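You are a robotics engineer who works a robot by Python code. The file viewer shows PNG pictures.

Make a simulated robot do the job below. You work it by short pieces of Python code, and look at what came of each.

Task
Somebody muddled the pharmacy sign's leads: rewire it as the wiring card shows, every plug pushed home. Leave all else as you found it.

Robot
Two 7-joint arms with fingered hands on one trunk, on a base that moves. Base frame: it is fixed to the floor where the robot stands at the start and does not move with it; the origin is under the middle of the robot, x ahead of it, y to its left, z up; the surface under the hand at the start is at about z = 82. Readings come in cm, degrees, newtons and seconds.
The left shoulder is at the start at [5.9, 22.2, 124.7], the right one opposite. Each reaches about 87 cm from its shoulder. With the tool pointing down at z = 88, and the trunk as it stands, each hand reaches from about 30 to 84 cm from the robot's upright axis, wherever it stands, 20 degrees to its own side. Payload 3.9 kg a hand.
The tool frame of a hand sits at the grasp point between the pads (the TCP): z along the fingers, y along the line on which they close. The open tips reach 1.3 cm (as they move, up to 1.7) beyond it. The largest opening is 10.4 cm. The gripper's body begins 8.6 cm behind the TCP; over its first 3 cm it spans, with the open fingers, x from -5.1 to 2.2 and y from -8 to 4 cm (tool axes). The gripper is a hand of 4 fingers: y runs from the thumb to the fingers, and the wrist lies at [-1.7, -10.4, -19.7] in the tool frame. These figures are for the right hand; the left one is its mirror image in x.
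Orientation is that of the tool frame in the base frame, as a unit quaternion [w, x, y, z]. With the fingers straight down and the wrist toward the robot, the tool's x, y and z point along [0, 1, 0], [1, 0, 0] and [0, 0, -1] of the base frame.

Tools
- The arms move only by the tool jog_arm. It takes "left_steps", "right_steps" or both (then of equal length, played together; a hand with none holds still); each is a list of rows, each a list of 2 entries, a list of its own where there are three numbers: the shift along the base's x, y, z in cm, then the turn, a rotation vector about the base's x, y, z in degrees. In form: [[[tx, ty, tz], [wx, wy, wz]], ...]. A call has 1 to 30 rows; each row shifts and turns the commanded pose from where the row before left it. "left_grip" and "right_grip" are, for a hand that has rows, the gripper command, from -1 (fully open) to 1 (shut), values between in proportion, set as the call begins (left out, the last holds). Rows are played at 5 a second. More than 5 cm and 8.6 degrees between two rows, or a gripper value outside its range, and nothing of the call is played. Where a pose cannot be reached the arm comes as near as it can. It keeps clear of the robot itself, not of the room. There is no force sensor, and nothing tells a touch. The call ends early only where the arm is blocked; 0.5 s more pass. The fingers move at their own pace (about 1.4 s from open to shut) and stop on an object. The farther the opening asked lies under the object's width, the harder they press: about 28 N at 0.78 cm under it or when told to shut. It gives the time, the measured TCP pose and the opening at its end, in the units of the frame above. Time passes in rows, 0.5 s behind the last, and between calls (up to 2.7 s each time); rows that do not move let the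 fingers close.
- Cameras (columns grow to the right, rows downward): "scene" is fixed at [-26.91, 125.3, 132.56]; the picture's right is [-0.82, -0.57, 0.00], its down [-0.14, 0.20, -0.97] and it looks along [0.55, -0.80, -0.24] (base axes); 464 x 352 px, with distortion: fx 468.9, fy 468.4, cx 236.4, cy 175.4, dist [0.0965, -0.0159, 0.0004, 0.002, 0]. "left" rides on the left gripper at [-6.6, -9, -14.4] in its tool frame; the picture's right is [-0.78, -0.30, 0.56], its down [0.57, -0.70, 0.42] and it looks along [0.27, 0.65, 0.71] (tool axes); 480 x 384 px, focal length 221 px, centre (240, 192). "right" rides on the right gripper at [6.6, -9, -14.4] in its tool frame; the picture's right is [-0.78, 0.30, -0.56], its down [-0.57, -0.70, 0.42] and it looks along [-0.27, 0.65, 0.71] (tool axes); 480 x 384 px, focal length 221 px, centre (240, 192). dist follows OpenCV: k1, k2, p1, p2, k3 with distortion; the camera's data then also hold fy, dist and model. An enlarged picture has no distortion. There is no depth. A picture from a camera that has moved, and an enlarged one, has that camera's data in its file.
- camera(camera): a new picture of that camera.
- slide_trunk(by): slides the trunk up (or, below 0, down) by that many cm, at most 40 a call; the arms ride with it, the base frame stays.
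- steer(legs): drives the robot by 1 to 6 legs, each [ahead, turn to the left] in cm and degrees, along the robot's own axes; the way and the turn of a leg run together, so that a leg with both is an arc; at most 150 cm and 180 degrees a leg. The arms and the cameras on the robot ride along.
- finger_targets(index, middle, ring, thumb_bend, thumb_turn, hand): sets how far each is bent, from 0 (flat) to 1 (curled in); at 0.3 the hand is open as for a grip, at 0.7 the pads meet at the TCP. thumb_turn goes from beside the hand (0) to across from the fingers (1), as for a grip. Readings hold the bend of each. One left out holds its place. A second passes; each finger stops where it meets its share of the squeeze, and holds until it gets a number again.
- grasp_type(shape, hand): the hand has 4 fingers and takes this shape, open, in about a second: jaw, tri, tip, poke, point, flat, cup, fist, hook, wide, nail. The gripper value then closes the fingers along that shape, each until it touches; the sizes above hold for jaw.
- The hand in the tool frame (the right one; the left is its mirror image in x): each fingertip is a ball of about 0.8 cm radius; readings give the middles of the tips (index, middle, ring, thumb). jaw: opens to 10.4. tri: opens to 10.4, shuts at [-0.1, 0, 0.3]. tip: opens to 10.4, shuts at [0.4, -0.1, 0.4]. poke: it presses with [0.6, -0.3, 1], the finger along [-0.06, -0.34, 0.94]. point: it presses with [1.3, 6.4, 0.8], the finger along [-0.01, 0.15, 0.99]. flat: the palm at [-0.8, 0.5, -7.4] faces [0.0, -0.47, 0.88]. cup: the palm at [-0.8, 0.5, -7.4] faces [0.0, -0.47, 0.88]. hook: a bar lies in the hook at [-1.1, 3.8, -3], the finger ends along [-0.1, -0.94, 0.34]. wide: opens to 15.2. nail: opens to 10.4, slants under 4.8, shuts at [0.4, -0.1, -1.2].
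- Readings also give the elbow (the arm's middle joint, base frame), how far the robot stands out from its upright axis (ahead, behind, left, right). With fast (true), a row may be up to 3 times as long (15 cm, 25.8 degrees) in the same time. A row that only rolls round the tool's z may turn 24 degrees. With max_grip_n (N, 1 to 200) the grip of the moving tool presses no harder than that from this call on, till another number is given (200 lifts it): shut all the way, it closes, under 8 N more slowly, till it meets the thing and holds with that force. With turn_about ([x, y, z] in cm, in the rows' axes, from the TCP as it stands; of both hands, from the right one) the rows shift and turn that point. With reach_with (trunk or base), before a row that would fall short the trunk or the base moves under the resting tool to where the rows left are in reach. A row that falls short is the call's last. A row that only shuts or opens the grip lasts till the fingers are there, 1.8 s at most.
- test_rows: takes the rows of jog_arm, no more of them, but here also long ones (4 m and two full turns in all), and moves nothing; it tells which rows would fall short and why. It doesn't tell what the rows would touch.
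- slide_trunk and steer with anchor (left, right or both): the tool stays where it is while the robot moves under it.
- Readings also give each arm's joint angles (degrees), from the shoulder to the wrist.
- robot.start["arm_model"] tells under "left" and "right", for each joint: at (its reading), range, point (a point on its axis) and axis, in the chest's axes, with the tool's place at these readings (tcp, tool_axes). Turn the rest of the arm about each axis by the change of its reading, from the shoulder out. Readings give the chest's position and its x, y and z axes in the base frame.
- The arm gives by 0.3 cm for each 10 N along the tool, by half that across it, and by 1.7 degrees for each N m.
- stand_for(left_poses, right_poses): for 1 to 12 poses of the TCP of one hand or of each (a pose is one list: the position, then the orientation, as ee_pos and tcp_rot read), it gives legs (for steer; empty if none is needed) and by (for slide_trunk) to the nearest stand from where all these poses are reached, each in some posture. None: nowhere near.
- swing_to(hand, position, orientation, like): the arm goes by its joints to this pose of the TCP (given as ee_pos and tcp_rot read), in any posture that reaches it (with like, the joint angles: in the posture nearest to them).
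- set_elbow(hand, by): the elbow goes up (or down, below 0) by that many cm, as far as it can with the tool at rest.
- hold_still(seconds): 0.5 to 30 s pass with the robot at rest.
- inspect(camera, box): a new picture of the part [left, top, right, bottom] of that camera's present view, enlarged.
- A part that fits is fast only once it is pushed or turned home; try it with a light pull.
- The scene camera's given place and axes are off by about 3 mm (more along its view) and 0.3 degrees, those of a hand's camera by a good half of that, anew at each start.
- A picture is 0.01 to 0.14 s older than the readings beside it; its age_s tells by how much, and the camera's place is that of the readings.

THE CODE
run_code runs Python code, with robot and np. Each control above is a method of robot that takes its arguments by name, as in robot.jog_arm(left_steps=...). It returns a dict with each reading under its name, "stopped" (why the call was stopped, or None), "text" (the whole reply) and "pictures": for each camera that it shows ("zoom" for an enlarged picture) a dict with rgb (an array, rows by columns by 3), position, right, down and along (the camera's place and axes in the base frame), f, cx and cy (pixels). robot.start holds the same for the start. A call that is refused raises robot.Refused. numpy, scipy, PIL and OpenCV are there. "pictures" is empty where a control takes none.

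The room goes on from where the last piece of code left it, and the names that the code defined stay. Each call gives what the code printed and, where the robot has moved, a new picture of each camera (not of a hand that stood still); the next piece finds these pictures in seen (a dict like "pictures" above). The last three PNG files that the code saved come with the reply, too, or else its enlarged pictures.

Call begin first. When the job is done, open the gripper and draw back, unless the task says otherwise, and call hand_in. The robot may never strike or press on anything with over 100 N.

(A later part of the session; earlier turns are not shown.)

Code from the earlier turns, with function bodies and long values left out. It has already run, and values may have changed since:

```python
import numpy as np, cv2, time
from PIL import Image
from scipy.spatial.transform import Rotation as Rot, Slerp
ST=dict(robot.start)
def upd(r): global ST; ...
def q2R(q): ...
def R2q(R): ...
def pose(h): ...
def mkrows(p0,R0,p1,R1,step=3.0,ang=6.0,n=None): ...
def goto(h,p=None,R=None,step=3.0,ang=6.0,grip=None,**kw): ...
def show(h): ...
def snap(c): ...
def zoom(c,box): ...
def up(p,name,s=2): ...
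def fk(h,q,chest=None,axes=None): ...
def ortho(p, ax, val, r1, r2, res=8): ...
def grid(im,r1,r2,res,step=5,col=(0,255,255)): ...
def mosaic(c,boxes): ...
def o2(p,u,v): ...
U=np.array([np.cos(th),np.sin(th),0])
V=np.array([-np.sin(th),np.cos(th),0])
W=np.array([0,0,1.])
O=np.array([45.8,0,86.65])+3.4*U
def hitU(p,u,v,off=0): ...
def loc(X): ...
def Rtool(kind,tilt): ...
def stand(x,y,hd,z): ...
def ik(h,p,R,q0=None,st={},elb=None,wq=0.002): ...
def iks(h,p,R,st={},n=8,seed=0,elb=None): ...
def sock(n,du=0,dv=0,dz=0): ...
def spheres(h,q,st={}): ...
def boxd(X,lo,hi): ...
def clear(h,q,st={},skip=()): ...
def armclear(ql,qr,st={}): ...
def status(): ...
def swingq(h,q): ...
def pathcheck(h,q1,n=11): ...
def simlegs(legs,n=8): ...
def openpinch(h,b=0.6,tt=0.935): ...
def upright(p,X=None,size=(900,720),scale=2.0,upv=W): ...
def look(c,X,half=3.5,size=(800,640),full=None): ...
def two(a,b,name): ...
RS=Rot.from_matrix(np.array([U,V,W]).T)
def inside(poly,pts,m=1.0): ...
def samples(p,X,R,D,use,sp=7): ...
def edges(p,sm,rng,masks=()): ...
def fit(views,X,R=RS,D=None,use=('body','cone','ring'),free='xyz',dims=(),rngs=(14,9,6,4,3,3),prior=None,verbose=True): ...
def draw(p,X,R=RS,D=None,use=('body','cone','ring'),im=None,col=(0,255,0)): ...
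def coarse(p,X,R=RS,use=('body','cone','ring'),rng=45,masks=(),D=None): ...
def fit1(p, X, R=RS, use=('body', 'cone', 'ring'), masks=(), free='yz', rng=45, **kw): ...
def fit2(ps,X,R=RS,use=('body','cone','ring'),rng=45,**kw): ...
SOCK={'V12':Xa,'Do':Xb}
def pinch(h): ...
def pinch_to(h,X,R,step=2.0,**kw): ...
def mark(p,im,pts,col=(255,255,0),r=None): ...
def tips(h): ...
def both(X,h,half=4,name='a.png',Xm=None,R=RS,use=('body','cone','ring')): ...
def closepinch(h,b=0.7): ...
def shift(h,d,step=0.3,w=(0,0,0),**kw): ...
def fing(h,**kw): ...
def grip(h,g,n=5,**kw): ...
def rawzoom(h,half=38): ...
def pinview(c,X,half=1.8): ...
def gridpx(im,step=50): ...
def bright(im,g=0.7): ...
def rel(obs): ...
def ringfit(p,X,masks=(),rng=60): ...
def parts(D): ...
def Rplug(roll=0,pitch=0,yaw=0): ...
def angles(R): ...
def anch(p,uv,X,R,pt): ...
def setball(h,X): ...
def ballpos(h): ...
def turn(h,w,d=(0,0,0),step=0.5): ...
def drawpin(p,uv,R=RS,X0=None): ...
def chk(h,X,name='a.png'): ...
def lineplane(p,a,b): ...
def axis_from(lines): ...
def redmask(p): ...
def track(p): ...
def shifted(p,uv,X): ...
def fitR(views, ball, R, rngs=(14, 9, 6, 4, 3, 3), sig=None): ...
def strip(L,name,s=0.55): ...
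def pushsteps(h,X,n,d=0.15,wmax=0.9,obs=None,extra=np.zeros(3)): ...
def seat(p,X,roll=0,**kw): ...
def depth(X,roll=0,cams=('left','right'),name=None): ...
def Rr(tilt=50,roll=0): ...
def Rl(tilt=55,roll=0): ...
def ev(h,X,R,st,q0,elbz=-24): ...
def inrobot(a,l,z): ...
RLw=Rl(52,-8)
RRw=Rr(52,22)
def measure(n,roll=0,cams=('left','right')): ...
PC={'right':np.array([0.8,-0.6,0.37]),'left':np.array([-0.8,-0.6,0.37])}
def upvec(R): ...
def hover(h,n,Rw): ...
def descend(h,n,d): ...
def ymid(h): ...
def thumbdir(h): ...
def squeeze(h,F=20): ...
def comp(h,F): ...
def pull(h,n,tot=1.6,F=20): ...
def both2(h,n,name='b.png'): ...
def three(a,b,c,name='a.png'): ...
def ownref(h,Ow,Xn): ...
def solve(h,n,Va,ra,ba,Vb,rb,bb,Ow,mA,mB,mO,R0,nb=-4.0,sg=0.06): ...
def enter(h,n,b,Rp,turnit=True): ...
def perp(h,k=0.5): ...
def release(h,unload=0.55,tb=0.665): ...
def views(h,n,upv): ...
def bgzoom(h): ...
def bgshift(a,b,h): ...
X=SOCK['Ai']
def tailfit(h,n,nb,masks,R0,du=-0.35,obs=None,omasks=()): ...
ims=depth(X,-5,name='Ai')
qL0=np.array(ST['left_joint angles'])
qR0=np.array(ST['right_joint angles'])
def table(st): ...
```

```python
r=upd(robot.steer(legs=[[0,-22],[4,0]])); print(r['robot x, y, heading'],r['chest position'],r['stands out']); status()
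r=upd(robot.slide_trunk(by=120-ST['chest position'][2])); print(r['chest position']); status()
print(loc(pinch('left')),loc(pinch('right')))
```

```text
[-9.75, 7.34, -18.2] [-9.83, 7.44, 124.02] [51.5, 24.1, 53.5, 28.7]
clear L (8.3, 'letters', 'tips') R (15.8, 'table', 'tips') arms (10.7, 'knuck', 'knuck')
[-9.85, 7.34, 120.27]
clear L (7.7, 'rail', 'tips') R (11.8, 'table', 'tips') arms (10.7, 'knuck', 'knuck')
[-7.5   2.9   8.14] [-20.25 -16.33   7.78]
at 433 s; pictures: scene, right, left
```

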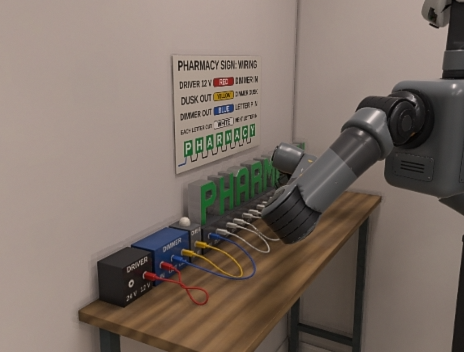

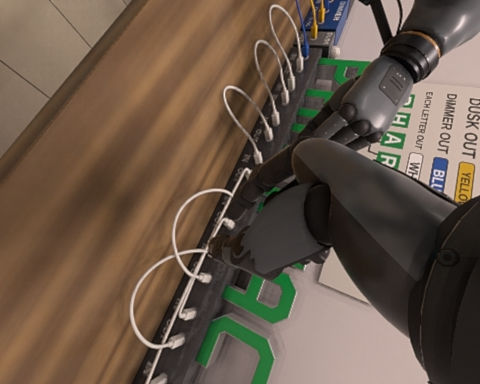

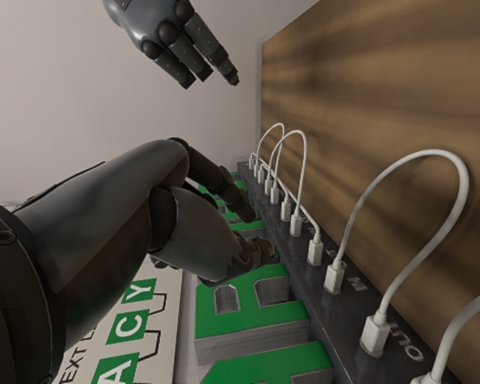

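```python
pinch_to('left',sock('Mi',-7.5,14,6),RLw,step=2.5)
pinch_to('right',sock('Mi',-14,-14,8),Rr(50,20),step=2.5); status(); show('right')
pinch_to('right',sock('Mi',-8.5,-23,6.5),Rr(50,22),step=2); status(); show('right'); show('left')
```

```text
clear L (6.6, 'rail', 'tips') R (11.6, 'table', 'tips') arms (15.3, 'knuck', 'knuck')
right [ 37.5  -22.1   95.29] axes [[-0.617, -0.324, -0.717], [-0.091, 0.935, -0.344], [0.782, -0.146, -0.606]] w 1.99 j [8.7, 18.7, -10.0, 128.8, 46.6, -88.2, -103.6] elb [-5.48, -26.58, 93.28]
clear L (6.6, 'rail', 'tips') R (7.7, 'rail', 'tips') arms (23.3, 'knuck', 'knuck')
right [ 43.71 -30.47  93.61] axes [[-0.61, -0.343, -0.714], [-0.092, 0.926, -0.366], [0.787, -0.158, -0.597]] w 1.99 j [18.9, 22.3, -3.5, 109.3, 53.9, -84.9, -114.5] elb [-1.29, -29.57, 95.82]
left [41.29  4.94 93.44] axes [[0.602, 0.168, 0.78], [0.093, -0.986, 0.141], [0.793, -0.013, -0.609]] w 1.95 j [-11.9, 34.9, -31.9, 137.8, -5.8, -45.5, -28.0] elb [5.34, 41.98, 95.52]
at 437 s; pictures: scene, right, left
```

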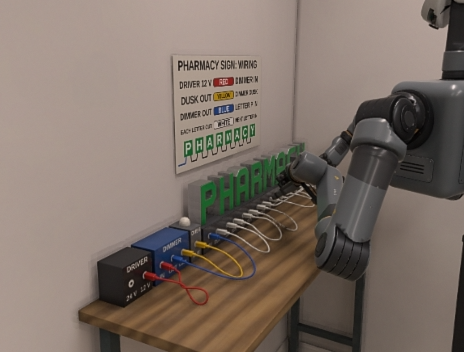

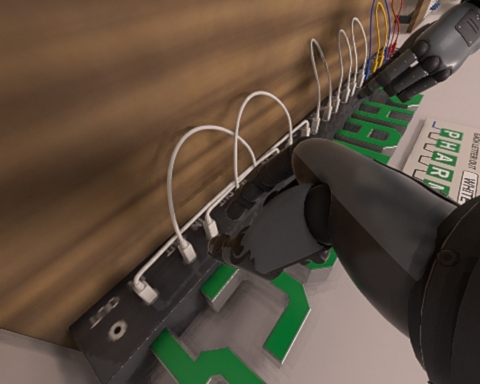

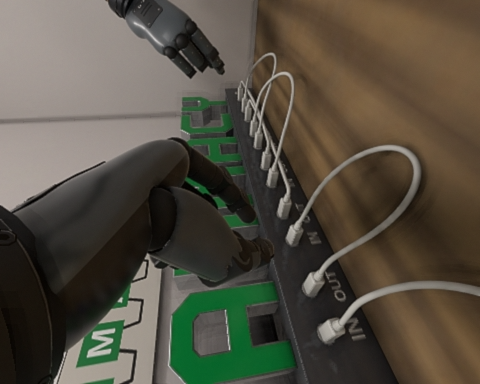

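```python
pinch_to('left',sock('Ci',-7.5,19,6),RLw,step=2.5); status()
upd(robot.hold_still(seconds=0.5))
a=look('right',sock('Co',-1.5,-2,-0.5),9,size=(1200,800)); Image.fromarray(bright(a['rgb'],0.8)).save('b.png')
SOCK['Ci']=sock('Ci',0.22,0,-0.17); SOCK['Co']=sock('Co',0.22,0,-0.17); SOCK['Yi']=sock('Yi',0.22,0,-0.17)
ims=measure('Ci')+measure('Co')
Image.fromarray(np.vstack([np.hstack(ims[:2]),np.hstack(ims[2:])])).save('a.png')
```

```text
clear L (3.8, 'table', 'upper') R (7.8, 'rail', 'tips') arms (8.8, 'knuck', 'knuck')
Ci [  0.46 -27.63  -0.19] [0.06 0.06]
Co [  0.46 -31.61  -0.18] [0.07 0.07]
at 440 s; pictures: scene, left, b.png, a.png
```

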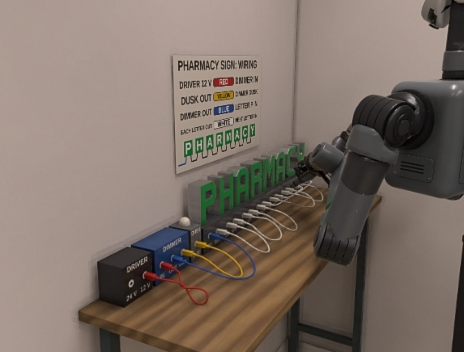

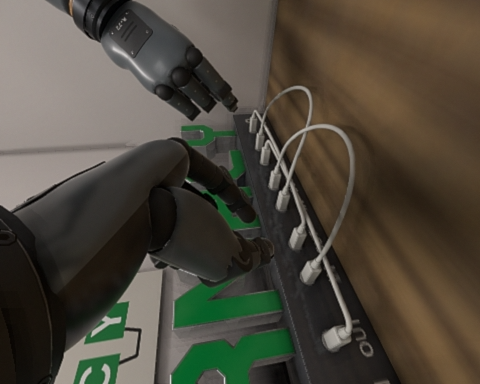

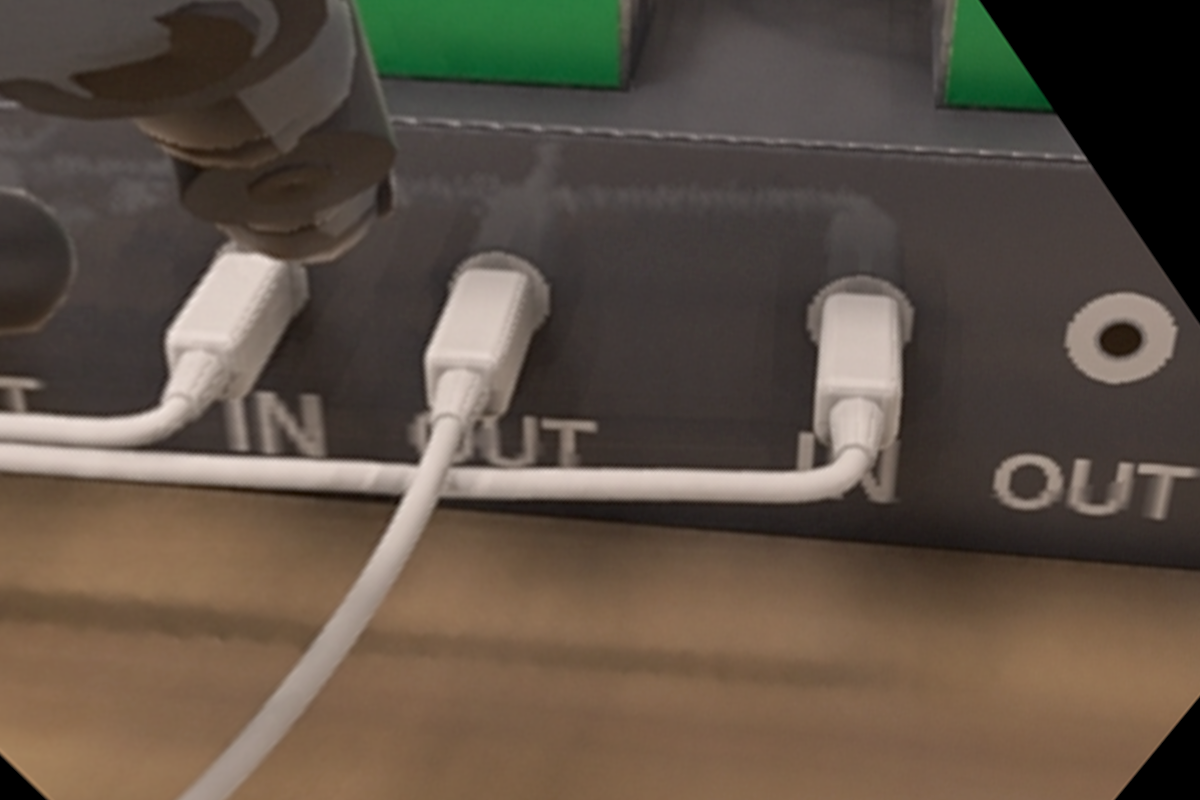

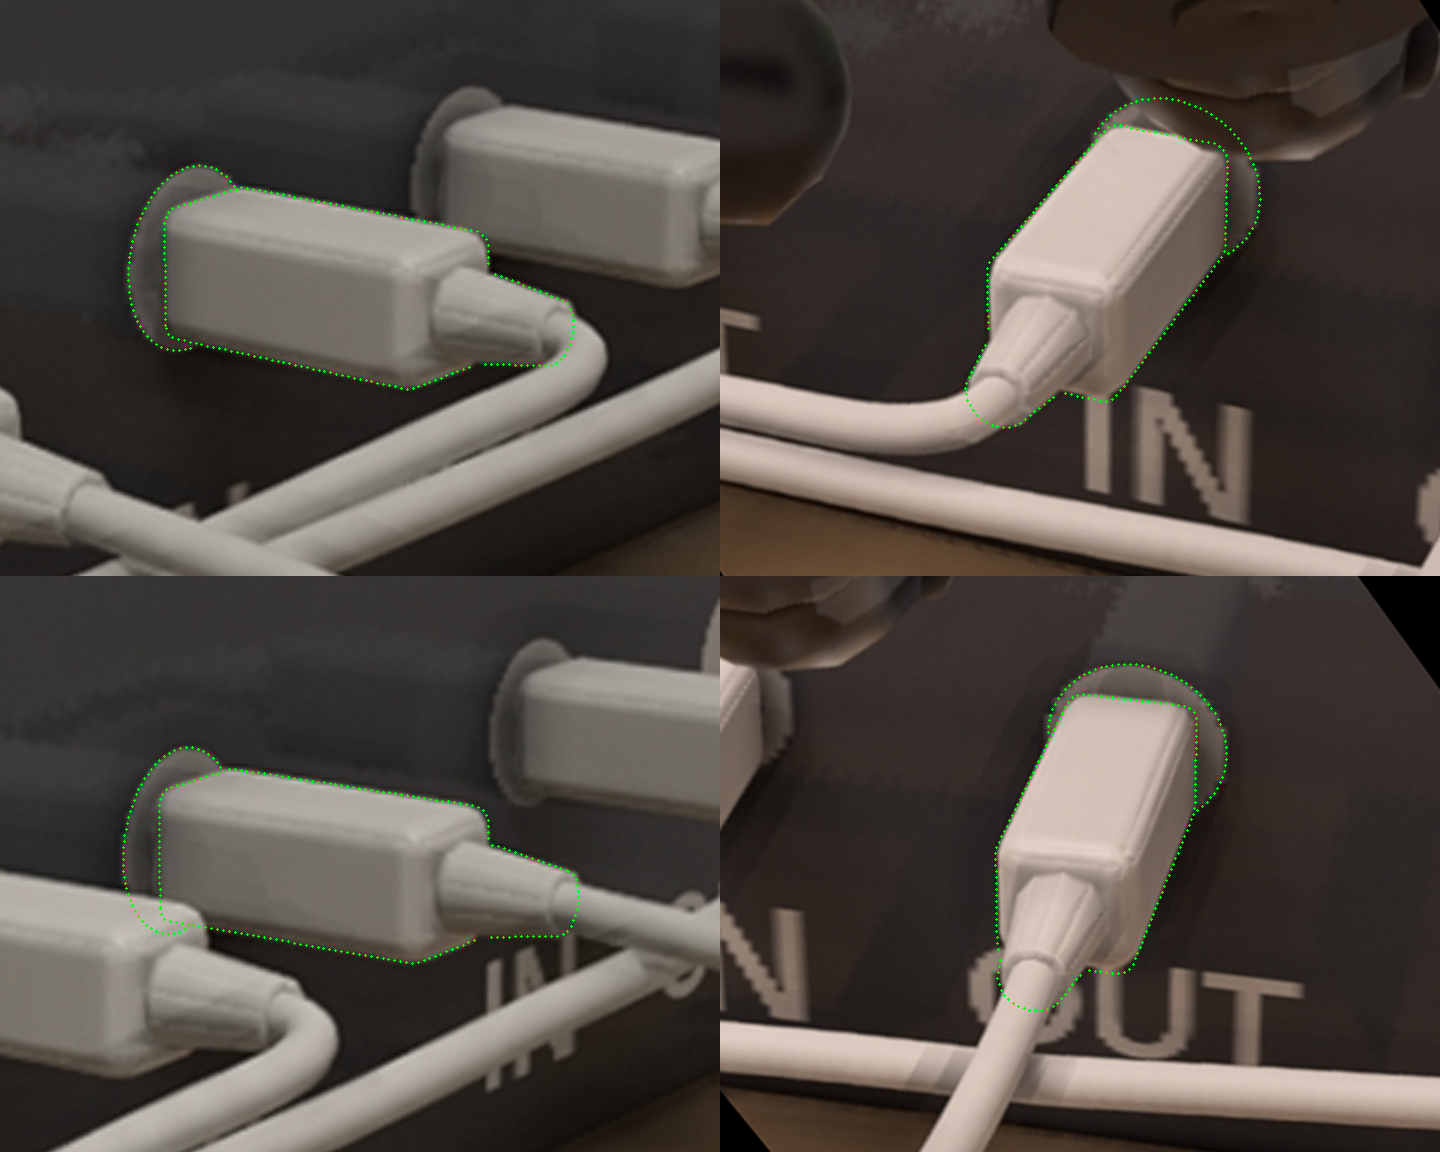

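```python
HM=np.array([(200,243),(220,205),(228,190),(258,158),(288,144),(303,130),(342,136),(402,168),(455,198),(480,190),(480,384),(413,384),(405,330),(398,302),(330,256),(307,272),(270,287),(237,277),(206,262)],np.float32)
CAM={'right':(np.array([6.6,-9,-14.4]),np.array([-0.78,0.30,-0.56]),np.array([-0.57,-0.70,0.42]),np.array([-0.27,0.65,0.71])),
     'left':(np.array([-6.6,-9,-14.4]),np.array([-0.78,-0.30,0.56]),np.array([0.57,-0.70,0.42]),np.array([0.27,0.65,0.71]))}
def vis(h,Xp,R,T):
    p=Xp-R.apply(PC[h]); c,rt,dn,al=CAM[h]; C=p+R.apply(c); d=R.inv().apply(T-C)
    if d@al<1: return -99,C
    uv=np.array([240+221*(d@rt)/(d@al),192+221*(d@dn)/(d@al)]); x=uv[0] if h=='right' else 480-uv[0]
    m=-cv2.pointPolygonTest(HM,(float(x),float(uv[1])),True); m=min(m,uv[0]-30,450-uv[0],uv[1]-30,354-uv[1])
    return m,C
def Ryaw(R,yaw): return Rot.from_rotvec(W*np.radians(yaw))*R
def obssearch(h,T,qo,N=1500,seed=0,ur=(-24,-7),vr=(-42,-20),zr=(2,16),tr=(25,75),rr=(-10,45),yr=(-15,35),score=None,top=6):
    rs=np.random.RandomState(seed); out=[]; o='left' if h=='right' else 'right'; q0=np.array(ST[h+'_joint angles'])
    cand=[]
    for i in range(N):
        u,v,z,t,ro,y=[rs.uniform(*a) for a in (ur,vr,zr,tr,rr,yr)]
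        R=Ryaw((Rr if h=='right' else Rl)(t,ro),y); Xp=O+u*U+v*V+z*W
        m=min(vis(h,Xp,R,T+a*U)[0] for a in (0.3,-1.5,-3)); C=vis(h,Xp,R,T)[1]
        if m<6 or loc(C)[1]<-42.3: continue
        d=RS.inv().apply(C-T); cand.append((score(d),(u,v,z,t,ro,y),Xp,R,d,m))
    cand.sort(key=lambda c:-c[0])
    for s,par,Xp,R,d,m in cand[:250]:
        q,e,pts=ik(h,Xp-R.apply(PC[h]),R,q0)
        if e>0.1: continue
        cl=clear(h,q); ac=armclear(qo,q) if h=='right' else armclear(q,qo)
        if cl[0]<3.8 or ac[0]<4: continue
        out.append((s,par,Xp,R)); print(round(s,2),np.round(par).tolist(),'cam rel',d.round(0).tolist(),'m',round(m),cl,ac,q.round(0).tolist())
        if len(out)>=top: break
    return out
show('left')
qLc,e,pts=ik('left',SOCK['Ci']-1.4*U-RLw.apply(PC['left']),RLw); print(qLc.round(0),e,pts[3],clear('left',qLc))
out=obssearch('right',SOCK['Ci'],qLc,N=6000,score=lambda d:-d[1]/np.linalg.norm(d)-0.01*np.linalg.norm(d)-0.01*d[2])
```

```text
left [42.85 -9.41 93.65] axes [[0.602, 0.168, 0.781], [0.097, -0.986, 0.137], [0.793, -0.006, -0.61]] w 1.95 j [8.1, 14.6, -44.4, 117.8, -17.5, -54.7, -23.3] elb [11.65, 28.99, 92.11]
[ 37.  -7. -43.  60. -28. -35.  -4.] 0.0021577133344812894 [18.65 13.11 98.11] (-0.3, 'rail', 'tips')
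-0.03 [-17.0, -30.0, 4.0, 64.0, 40.0, 26.0] cam rel [-29.0, -15.0, 11.0] m 40 (4.2, 'side', 'cam') (4.5, 'cam', 'curl') [1.0, 27.0, 5.0, 119.0, 71.0, -87.0, -162.0]
at 440 s; pictures: none, as the robot has not moved
```

```python
out=obssearch('right',SOCK['Ci'],qLc,N=6000,ur=(-24,-12),vr=(-38,-30),zr=(2,12),tr=(40,70),rr=(25,45),yr=(-10,20),score=lambda d:-d[1]/np.linalg.norm(d)-0.01*np.linalg.norm(d)-0.01*d[2],top=8)
```

```text
-0.01 [-15.0, -32.0, 4.0, 69.0, 45.0, 16.0] cam rel [-29.0, -14.0, 10.0] m 7 (4.3, 'side', 'cam') (4.3, 'cam', 'curl') [-0.0, 27.0, 2.0, 119.0, 65.0, -77.0, -162.0]
-0.03 [-16.0, -31.0, 4.0, 70.0, 28.0, 9.0] cam rel [-31.0, -14.0, 8.0] m 12 (4.9, 'side', 'fore') (4.2, 'wrist', 'curl') [-0.0, 21.0, 8.0, 118.0, 71.0, -82.0, -152.0]
-0.03 [-18.0, -31.0, 3.0, 68.0, 30.0, 14.0] cam rel [-32.0, -14.0, 8.0] m 18 (4.3, 'side', 'cam') (5.1, 'cam', 'curl') [-1.0, 22.0, 9.0, 118.0, 72.0, -85.0, -154.0]
-0.04 [-16.0, -32.0, 3.0, 57.0, 39.0, 20.0] cam rel [-30.0, -14.0, 11.0] m 8 (4.4, 'side', 'cam') (4.8, 'cam', 'curl') [3.0, 29.0, 1.0, 118.0, 63.0, -84.0, -149.0]
-0.05 [-17.0, -31.0, 4.0, 66.0, 35.0, 18.0] cam rel [-31.0, -14.0, 9.0] m 26 (4.7, 'side', 'cam') (4.4, 'cam', 'curl') [-1.0, 25.0, 6.0, 120.0, 70.0, -85.0, -156.0]
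-0.05 [-18.0, -31.0, 2.0, 68.0, 40.0, 17.0] cam rel [-32.0, -14.0, 8.0] m 26 (4.7, 'side', 'cam') (4.7, 'cam', 'curl') [-4.0, 25.0, 5.0, 121.0, 67.0, -81.0, -162.0]
-0.07 [-19.0, -31.0, 3.0, 66.0, 37.0, 19.0] cam rel [-33.0, -15.0, 9.0] m 31 (4.2, 'side', 'cam') (5.9, 'cam', 'curl') [-4.0, 25.0, 8.0, 122.0, 70.0, -85.0, -160.0]
-0.07 [-18.0, -31.0, 2.0, 63.0, 36.0, 16.0] cam rel [-32.0, -14.0, 8.0] m 24 (5.1, 'side', 'cam') (4.8, 'cam', 'curl') [-4.0, 26.0, 4.0, 122.0, 66.0, -82.0, -154.0]
at 440 s; pictures: none, as the robot has not moved
```

```python
Rpark=Ryaw(Rr(62,30),10); Xpark=O-21*U-30*V+5*W
q,e,pts=ik('right',Xpark-Rpark.apply(PC['right']),Rpark); print(q.round(0),e,clear('right',q),armclear(qLc,q),vis('right',Xpark,Rpark,SOCK['Ci']),pts[3])
pinch_to('right',Xpark,Rpark,step=2); status(); show('right')
r=upd(robot.set_elbow(hand='left',by=3)); show('left')
```

```text
[  -7.   23.    8.  130.   66.  -85. -142.] 0.0008253511078887844 (7.3, 'side', 'cam') (5.6, 'fore', 'curl') (30.317743385967404, array([ 17.67, -41.9 ,  97.42])) [-14.61 -27.    93.49]
clear L (3.9, 'table', 'upper') R (7.2, 'side', 'cam') arms (13.9, 'knuck', 'curl')
right [ 30.94 -30.72  92.28] axes [[-0.329, -0.553, -0.766], [-0.225, 0.833, -0.505], [0.917, 0.006, -0.398]] w 1.99 j [-7.5, 25.1, 7.5, 130.5, 66.8, -83.7, -141.5] elb [-15.13, -27.65, 93.72]
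left [42.84 -9.41 93.64] axes [[0.602, 0.169, 0.781], [0.099, -0.986, 0.138], [0.793, -0.006, -0.61]] w 1.95 j [17.6, 27.4, -52.0, 118.5, -16.4, -56.3, -6.7] elb [17.9, 32.91, 95.2]
at 442 s; pictures: scene, right
```

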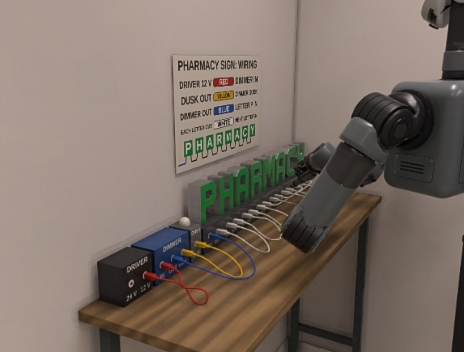

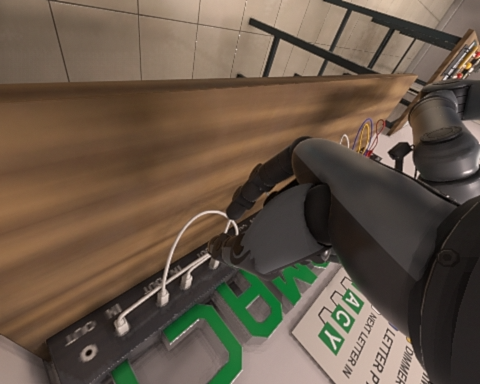

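```python
d=hover('left','Ci',RLw); show('left')
```

```text
{'index': 0.655, 'thumb_bend': 0.585, 'thumb_turn': 0.93} [0.65, 0.95, 0.97, 0.59, 0.94] [-0.82, 1.4, 0.46] [-0.83, -2.62, 0.29] 2.5 pinch [-7.44 -8.62  6.06]
clear L (0.2, 'rail', 'tips') R (7.2, 'side', 'cam') arms (5.1, 'cam', 'curl')
fit loc [  0.46 -27.38  -0.15] rot [0. 0. 0.] n 132 med 0.51 {}
to go [ 0.34  0.   -2.75]
left [ 50.73 -27.51  90.18] axes [[0.602, 0.17, 0.78], [0.098, -0.985, 0.139], [0.793, -0.007, -0.609]] w 2.54 j [48.3, 6.3, -62.0, 68.6, -14.4, -44.0, 11.9] elb [25.2, 16.31, 101.53]
at 447 s; pictures: scene, left, a.png
```

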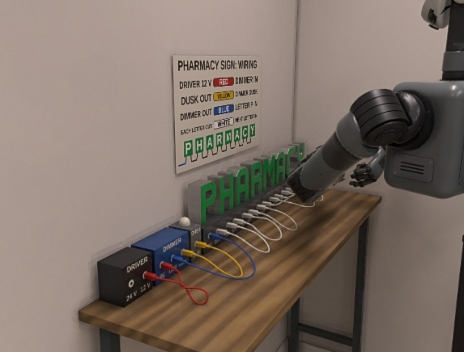

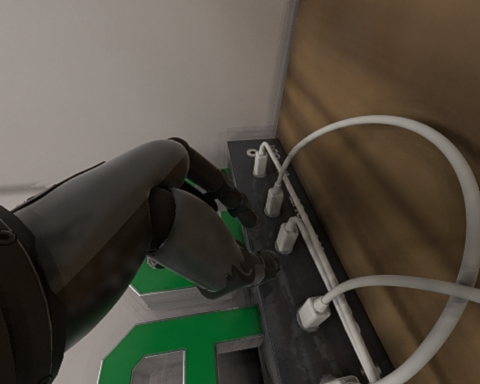

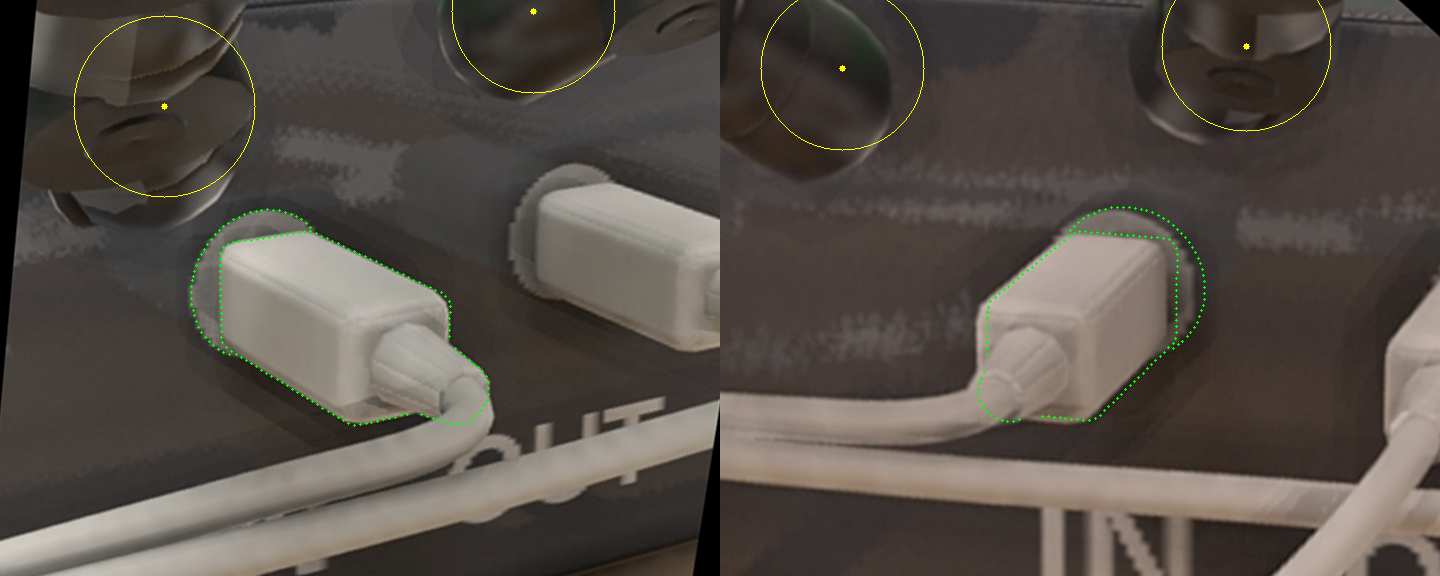

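```python
descend('left','Ci',d+0.14*W-0.12*V-0.1*U)
```

```text
left pinch [ -0.97 -27.25   1.64] tips [-0.82, 1.4, 0.46] [-0.83, -2.62, 0.29] 2.54
left pinch [ -1.04 -27.61  -0.13] tips [-0.82, 1.4, 0.46] [-0.83, -2.62, 0.29] 2.54
at 449 s; pictures: scene, left, a.png
```

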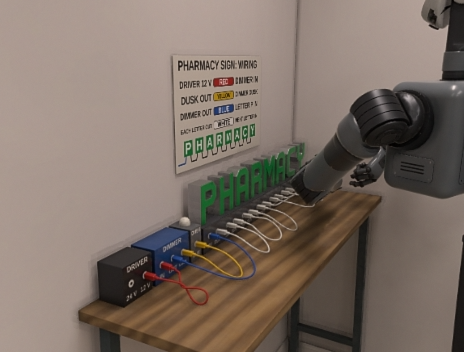

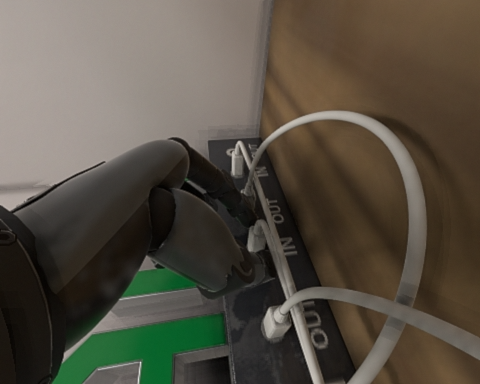

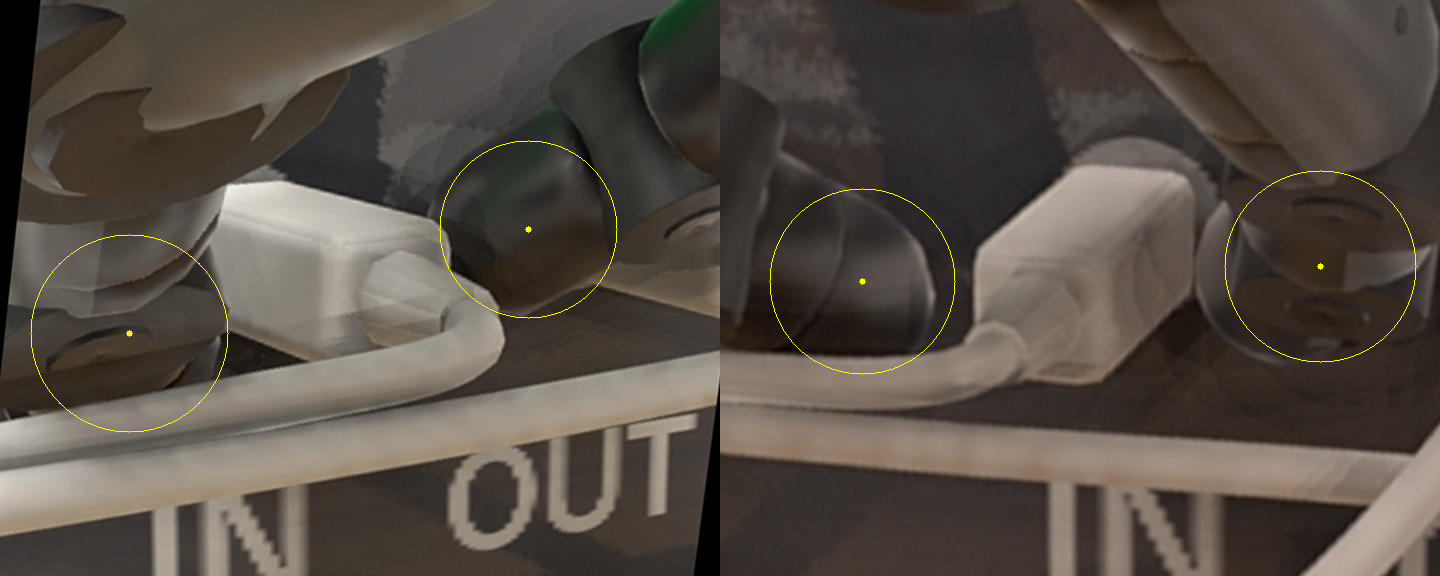

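```python
P0=both2('left','Ci','a.png')
y0=squeeze('left',26); print(y0,ymid('left'))
shift('left',0.65*thumbdir('left'),0.15)
P1=both2('left','Ci','b.png')
```

```text
{'index': 0.72, 'thumb_bend': 0.645} [0.71, 0.95, 0.97, 0.66, 0.95] [-0.75, 0.38, 0.23] [-0.89, -1.88, 0.36] 0.88 pinch [ -1.06 -27.71  -0.1 ]
{'index': 0.85} [0.71, 0.95, 0.97, 0.65, 0.95] [-0.68, 0.64, 0.14] [-0.87, -1.86, 0.33] 0.95 pinch [ -1.   -27.63  -0.11]
{'thumb_bend': 0.9} [0.7, 0.95, 0.97, 0.69, 0.96] [-0.79, 0.96, 0.34] [-0.82, -1.29, 0.35] 0.78 pinch [ -1.09 -27.51  -0.25]
-0.75 -0.16500000000000004
left pinch [ -1.04 -26.97  -0.3 ] tips [-0.78, 1.1, 0.24] [-0.7, -1.22, 0.23] 0.78
at 454 s; pictures: scene, left, a.png, b.png
```

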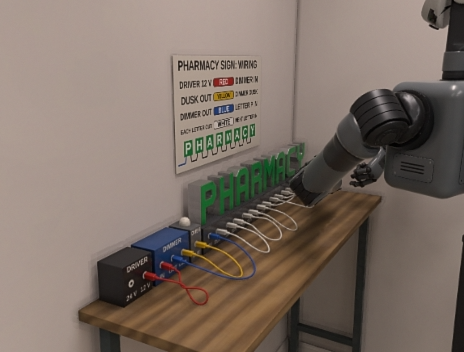

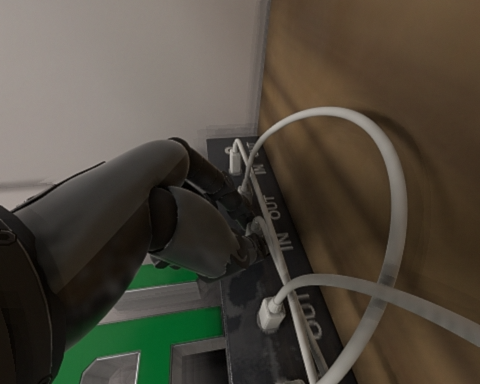

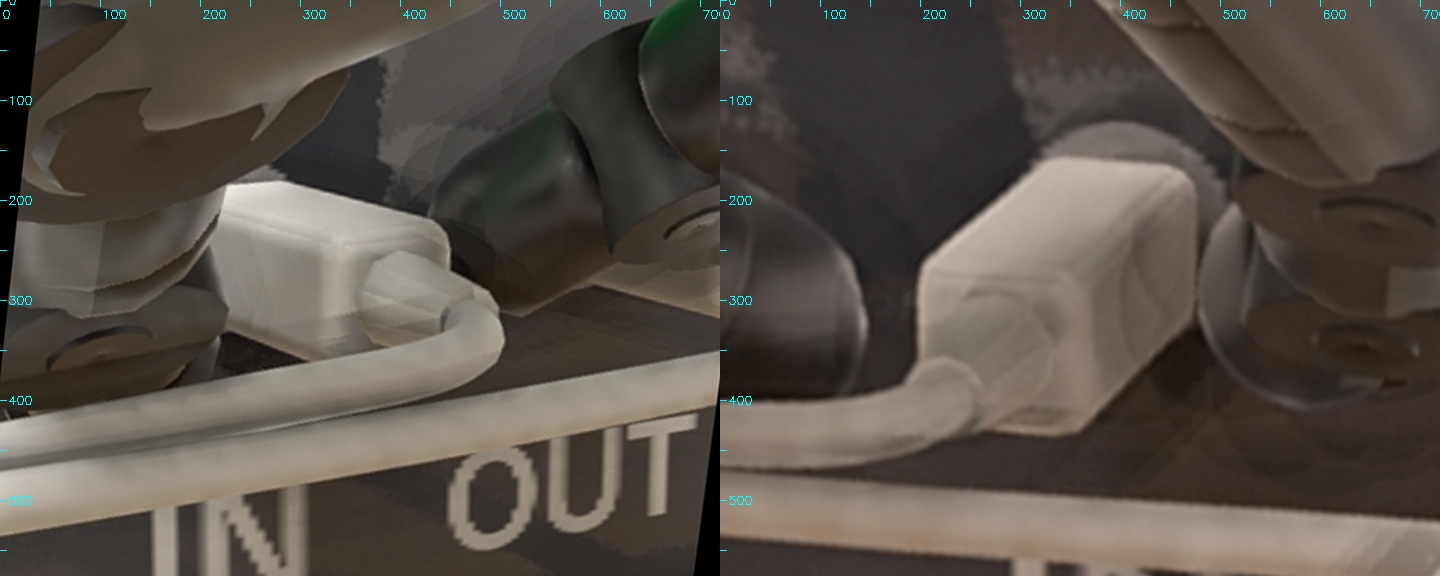

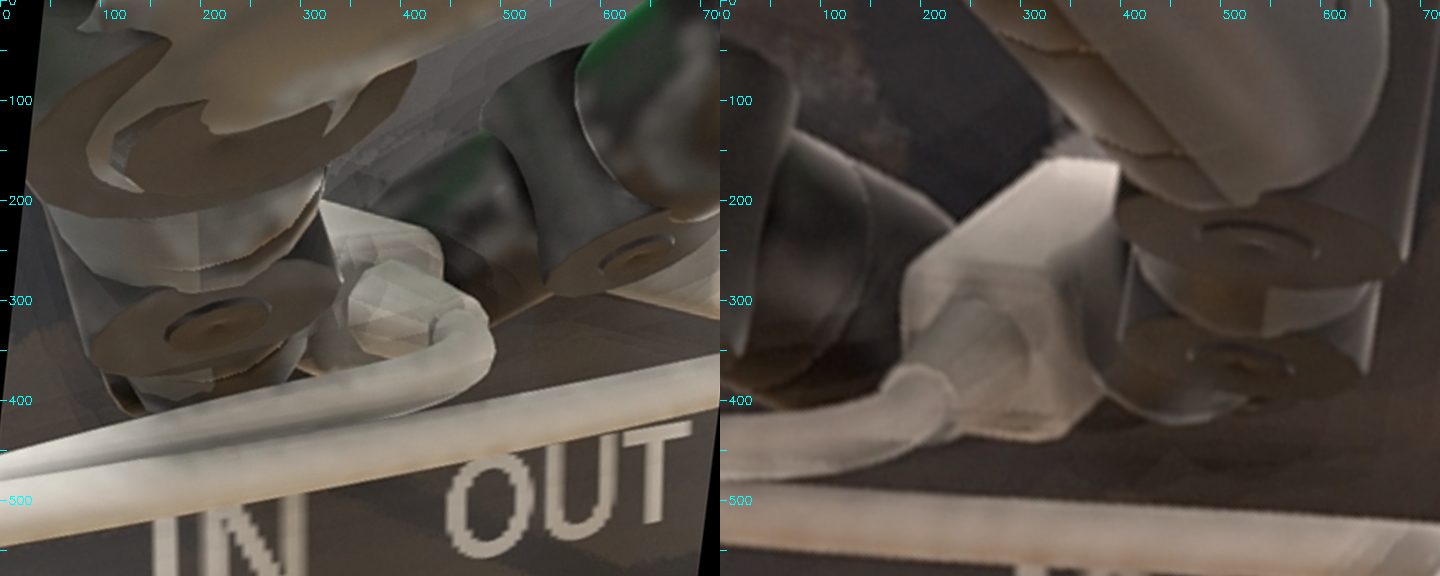

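```python
X=SOCK['Ci']
shift('left',-0.08*V+0.04*W,0.1)
L=[pinview('right',X-1.2*U,2.4)]
shift('left',-0.45*(U+perp('left',0.5)),0.12); L.append(pinview('right',X-1.2*U,2.4))
shift('left',-0.3*U,0.12); L.append(pinview('right',X-1.2*U,2.4))
shift('left',-0.3*U,0.12); L.append(pinview('right',X-1.2*U,2.4))
strip(L,'a.png')
```

```text
left pinch [ -1.04 -26.95  -0.31] tips [-0.77, 1.08, 0.42] [-0.7, -1.22, 0.23] 0.78
left pinch [ -1.2  -26.84  -0.26] tips [-0.79, 1.22, 0.36] [-0.59, -1.12, 0.32] 0.83
left pinch [ -1.27 -26.71  -0.3 ] tips [-0.79, 1.22, 0.36] [-0.45, -1.13, 0.28] 0.83
left pinch [ -1.36 -26.79  -0.3 ] tips [-0.79, 1.22, 0.36] [-0.45, -1.13, 0.28] 0.8
at 458 s; pictures: scene, left, a.png
```

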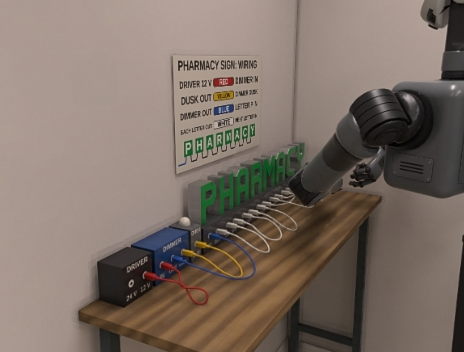

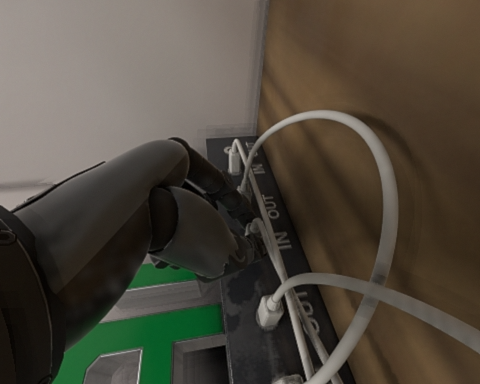

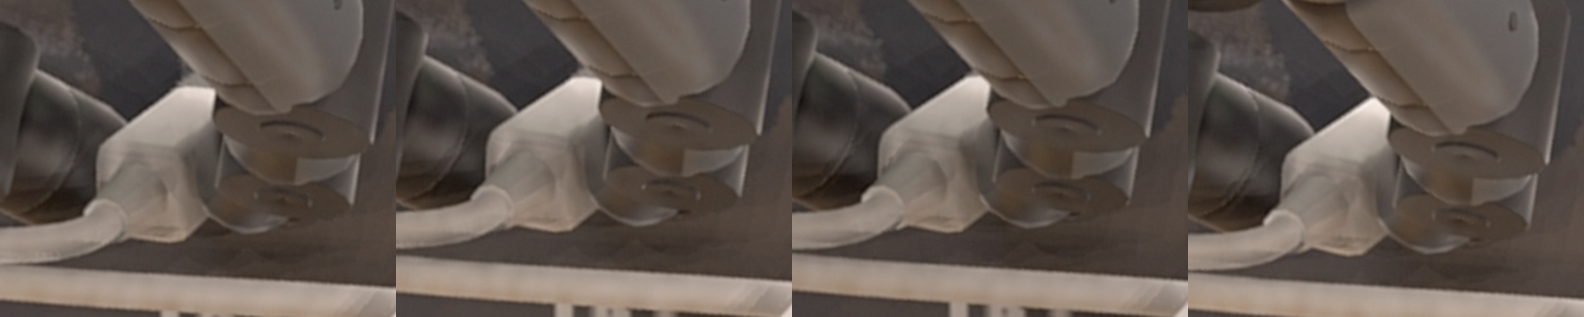

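```python
P2=both2('left','Ci','b.png')
```

```text
at 458 s; pictures: b.png
```

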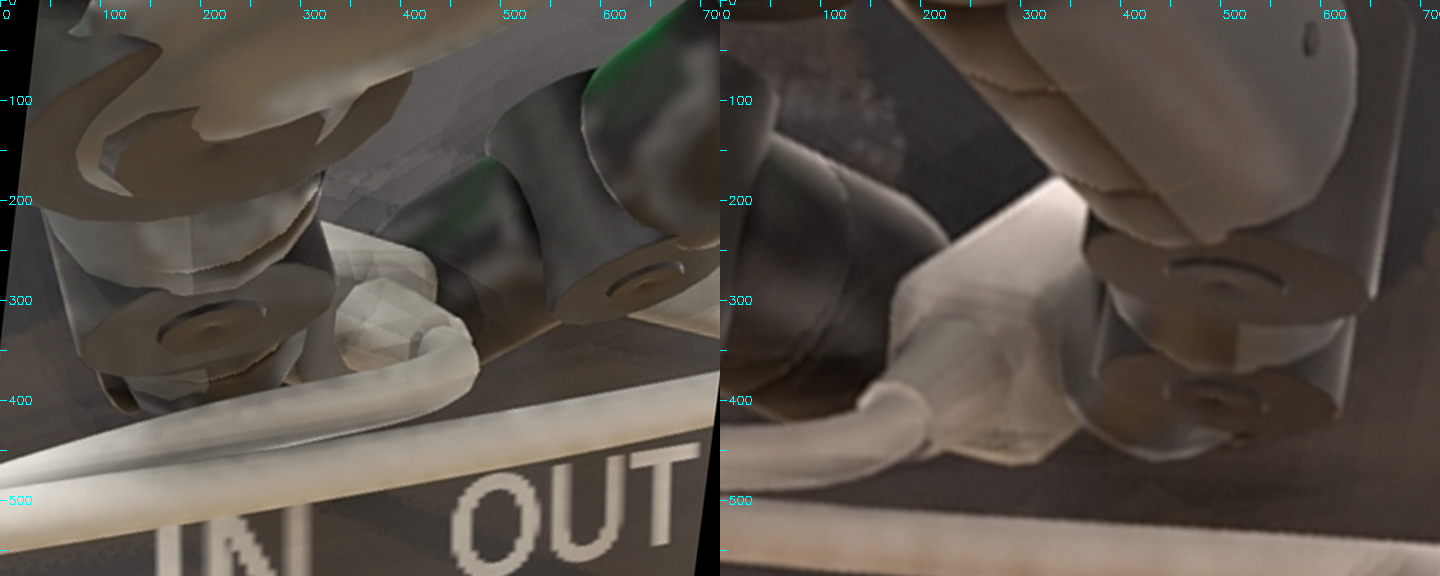

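```python
shift('left',-0.12*V+0.02*W,0.06); L=[pinview('right',X-1.2*U,2.4)]
shift('left',-0.12*V+0.02*W,0.06)
P3=both2('left','Ci','b.png')
```

```text
left pinch [ -1.4  -26.79  -0.26] tips [-0.79, 1.22, 0.36] [-0.45, -1.13, 0.28] 0.8
left pinch [ -1.47 -26.85  -0.24] tips [-0.79, 1.22, 0.36] [-0.45, -1.13, 0.28] 0.84
at 459 s; pictures: scene, b.png
```

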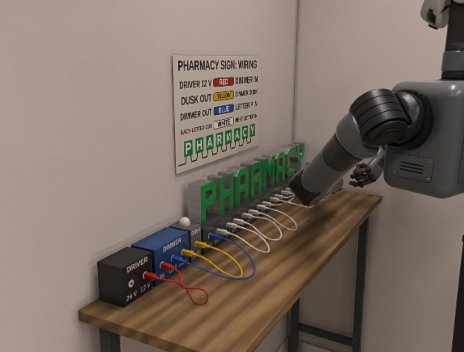

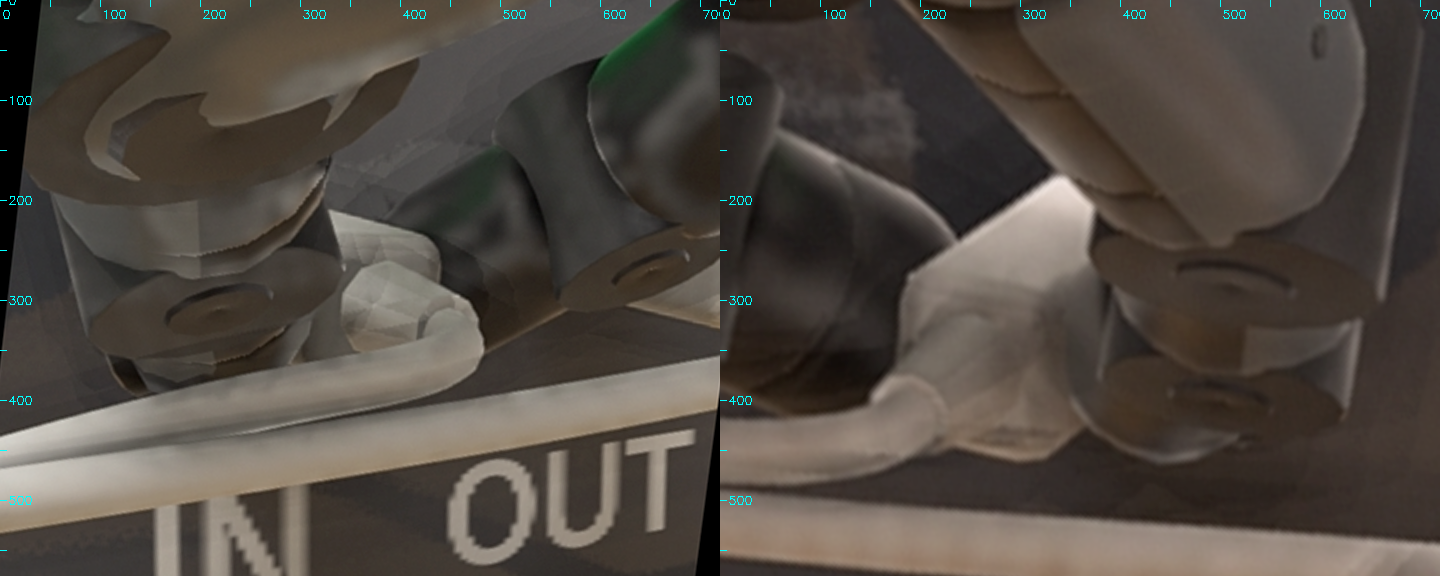

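```python
shift('left',-0.16*V,0.06)
P3=both2('left','Ci','b.png')
```

```text
left pinch [ -1.38 -27.19  -0.18] tips [-0.79, 1.22, 0.36] [-0.45, -1.13, 0.28] 0.84
at 460 s; pictures: scene, b.png
```

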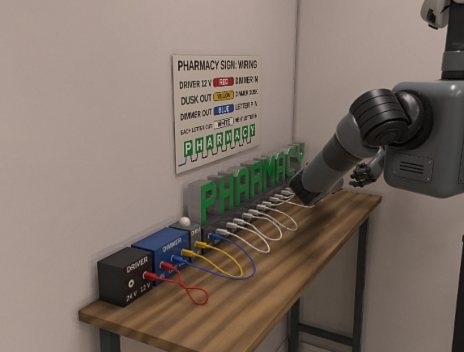

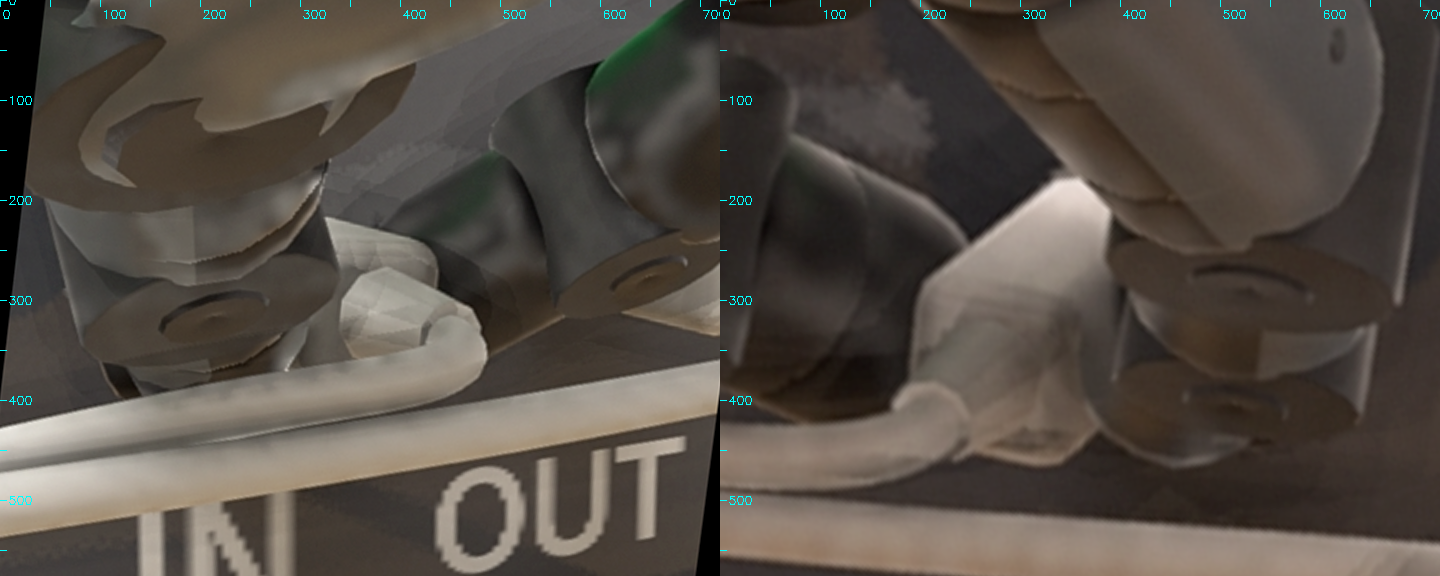

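```python
L=[]
for i in range(2):
    r=shift('left',-0.2*U-0.03*V+0.02*W,0.1); L.append(pinview('right',X-1.2*U,2.4))
    if r['left_width']<0.62: break
P3=both2('left','Ci','b.png')
```

```text
left pinch [ -1.48 -27.    -0.33] tips [-0.79, 1.22, 0.36] [-0.49, -1.07, 0.25] 0.84
left pinch [ -1.67 -27.22  -0.43] tips [-0.79, 1.22, 0.36] [-0.49, -1.07, 0.25] 0.84
at 461 s; pictures: scene, left, b.png
```

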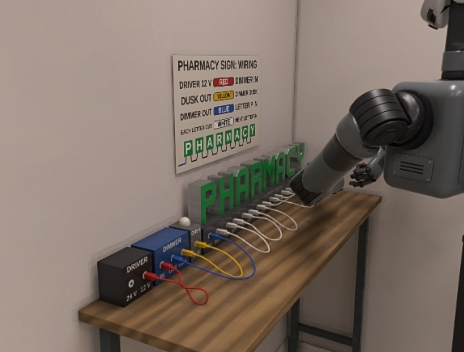

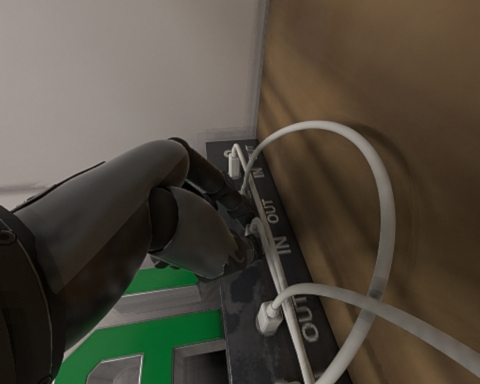

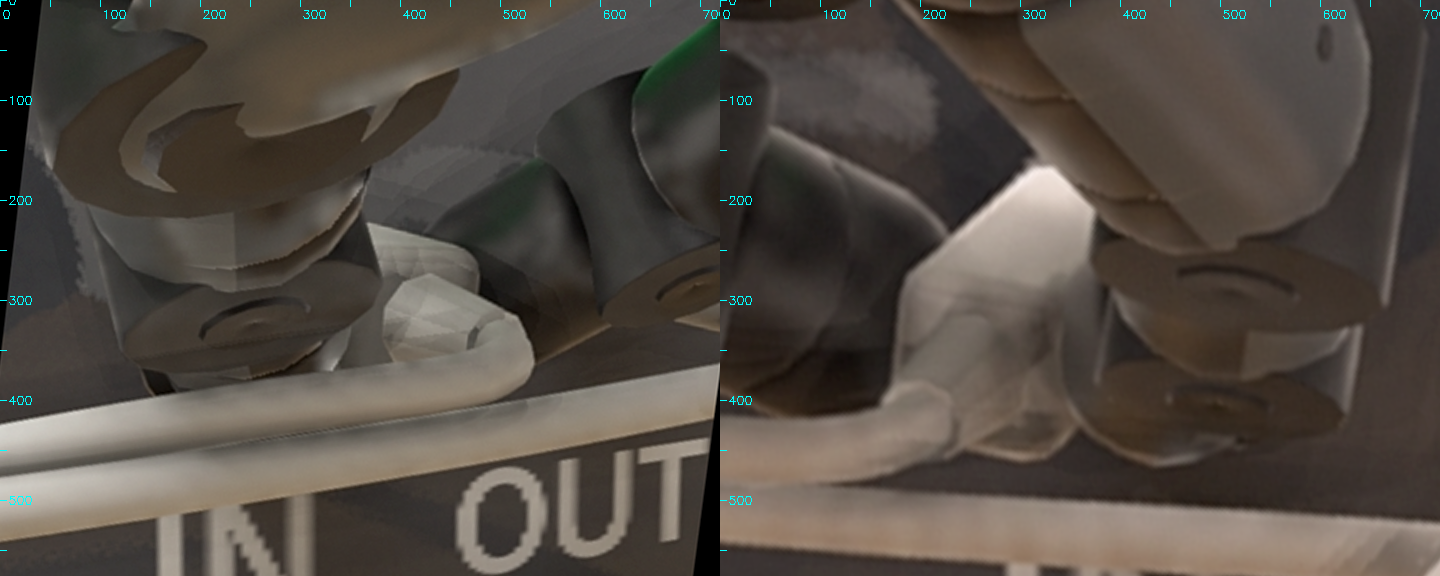

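```python
L=[]
for i in range(3):
    r=shift('left',-0.22*U+0.02*W,0.11); L.append(pinview('right',X-1.2*U,2.4))
    if r['left_width']<0.62: break
strip(L,'a.png')
P3=both2('left','Ci','b.png')
```

```text
left pinch [ -2.57 -27.39   0.03] tips [-0.79, 1.22, 0.36] [-0.46, -1.05, 0.34] 0.83
left pinch [ -2.86 -27.32  -0.04] tips [-0.79, 1.22, 0.36] [-0.46, -1.05, 0.34] 0.83
left pinch [ -3.   -27.33  -0.  ] tips [-0.79, 1.22, 0.36] [-0.46, -1.05, 0.34] 0.83
at 464 s; pictures: scene, left, a.png, b.png
```

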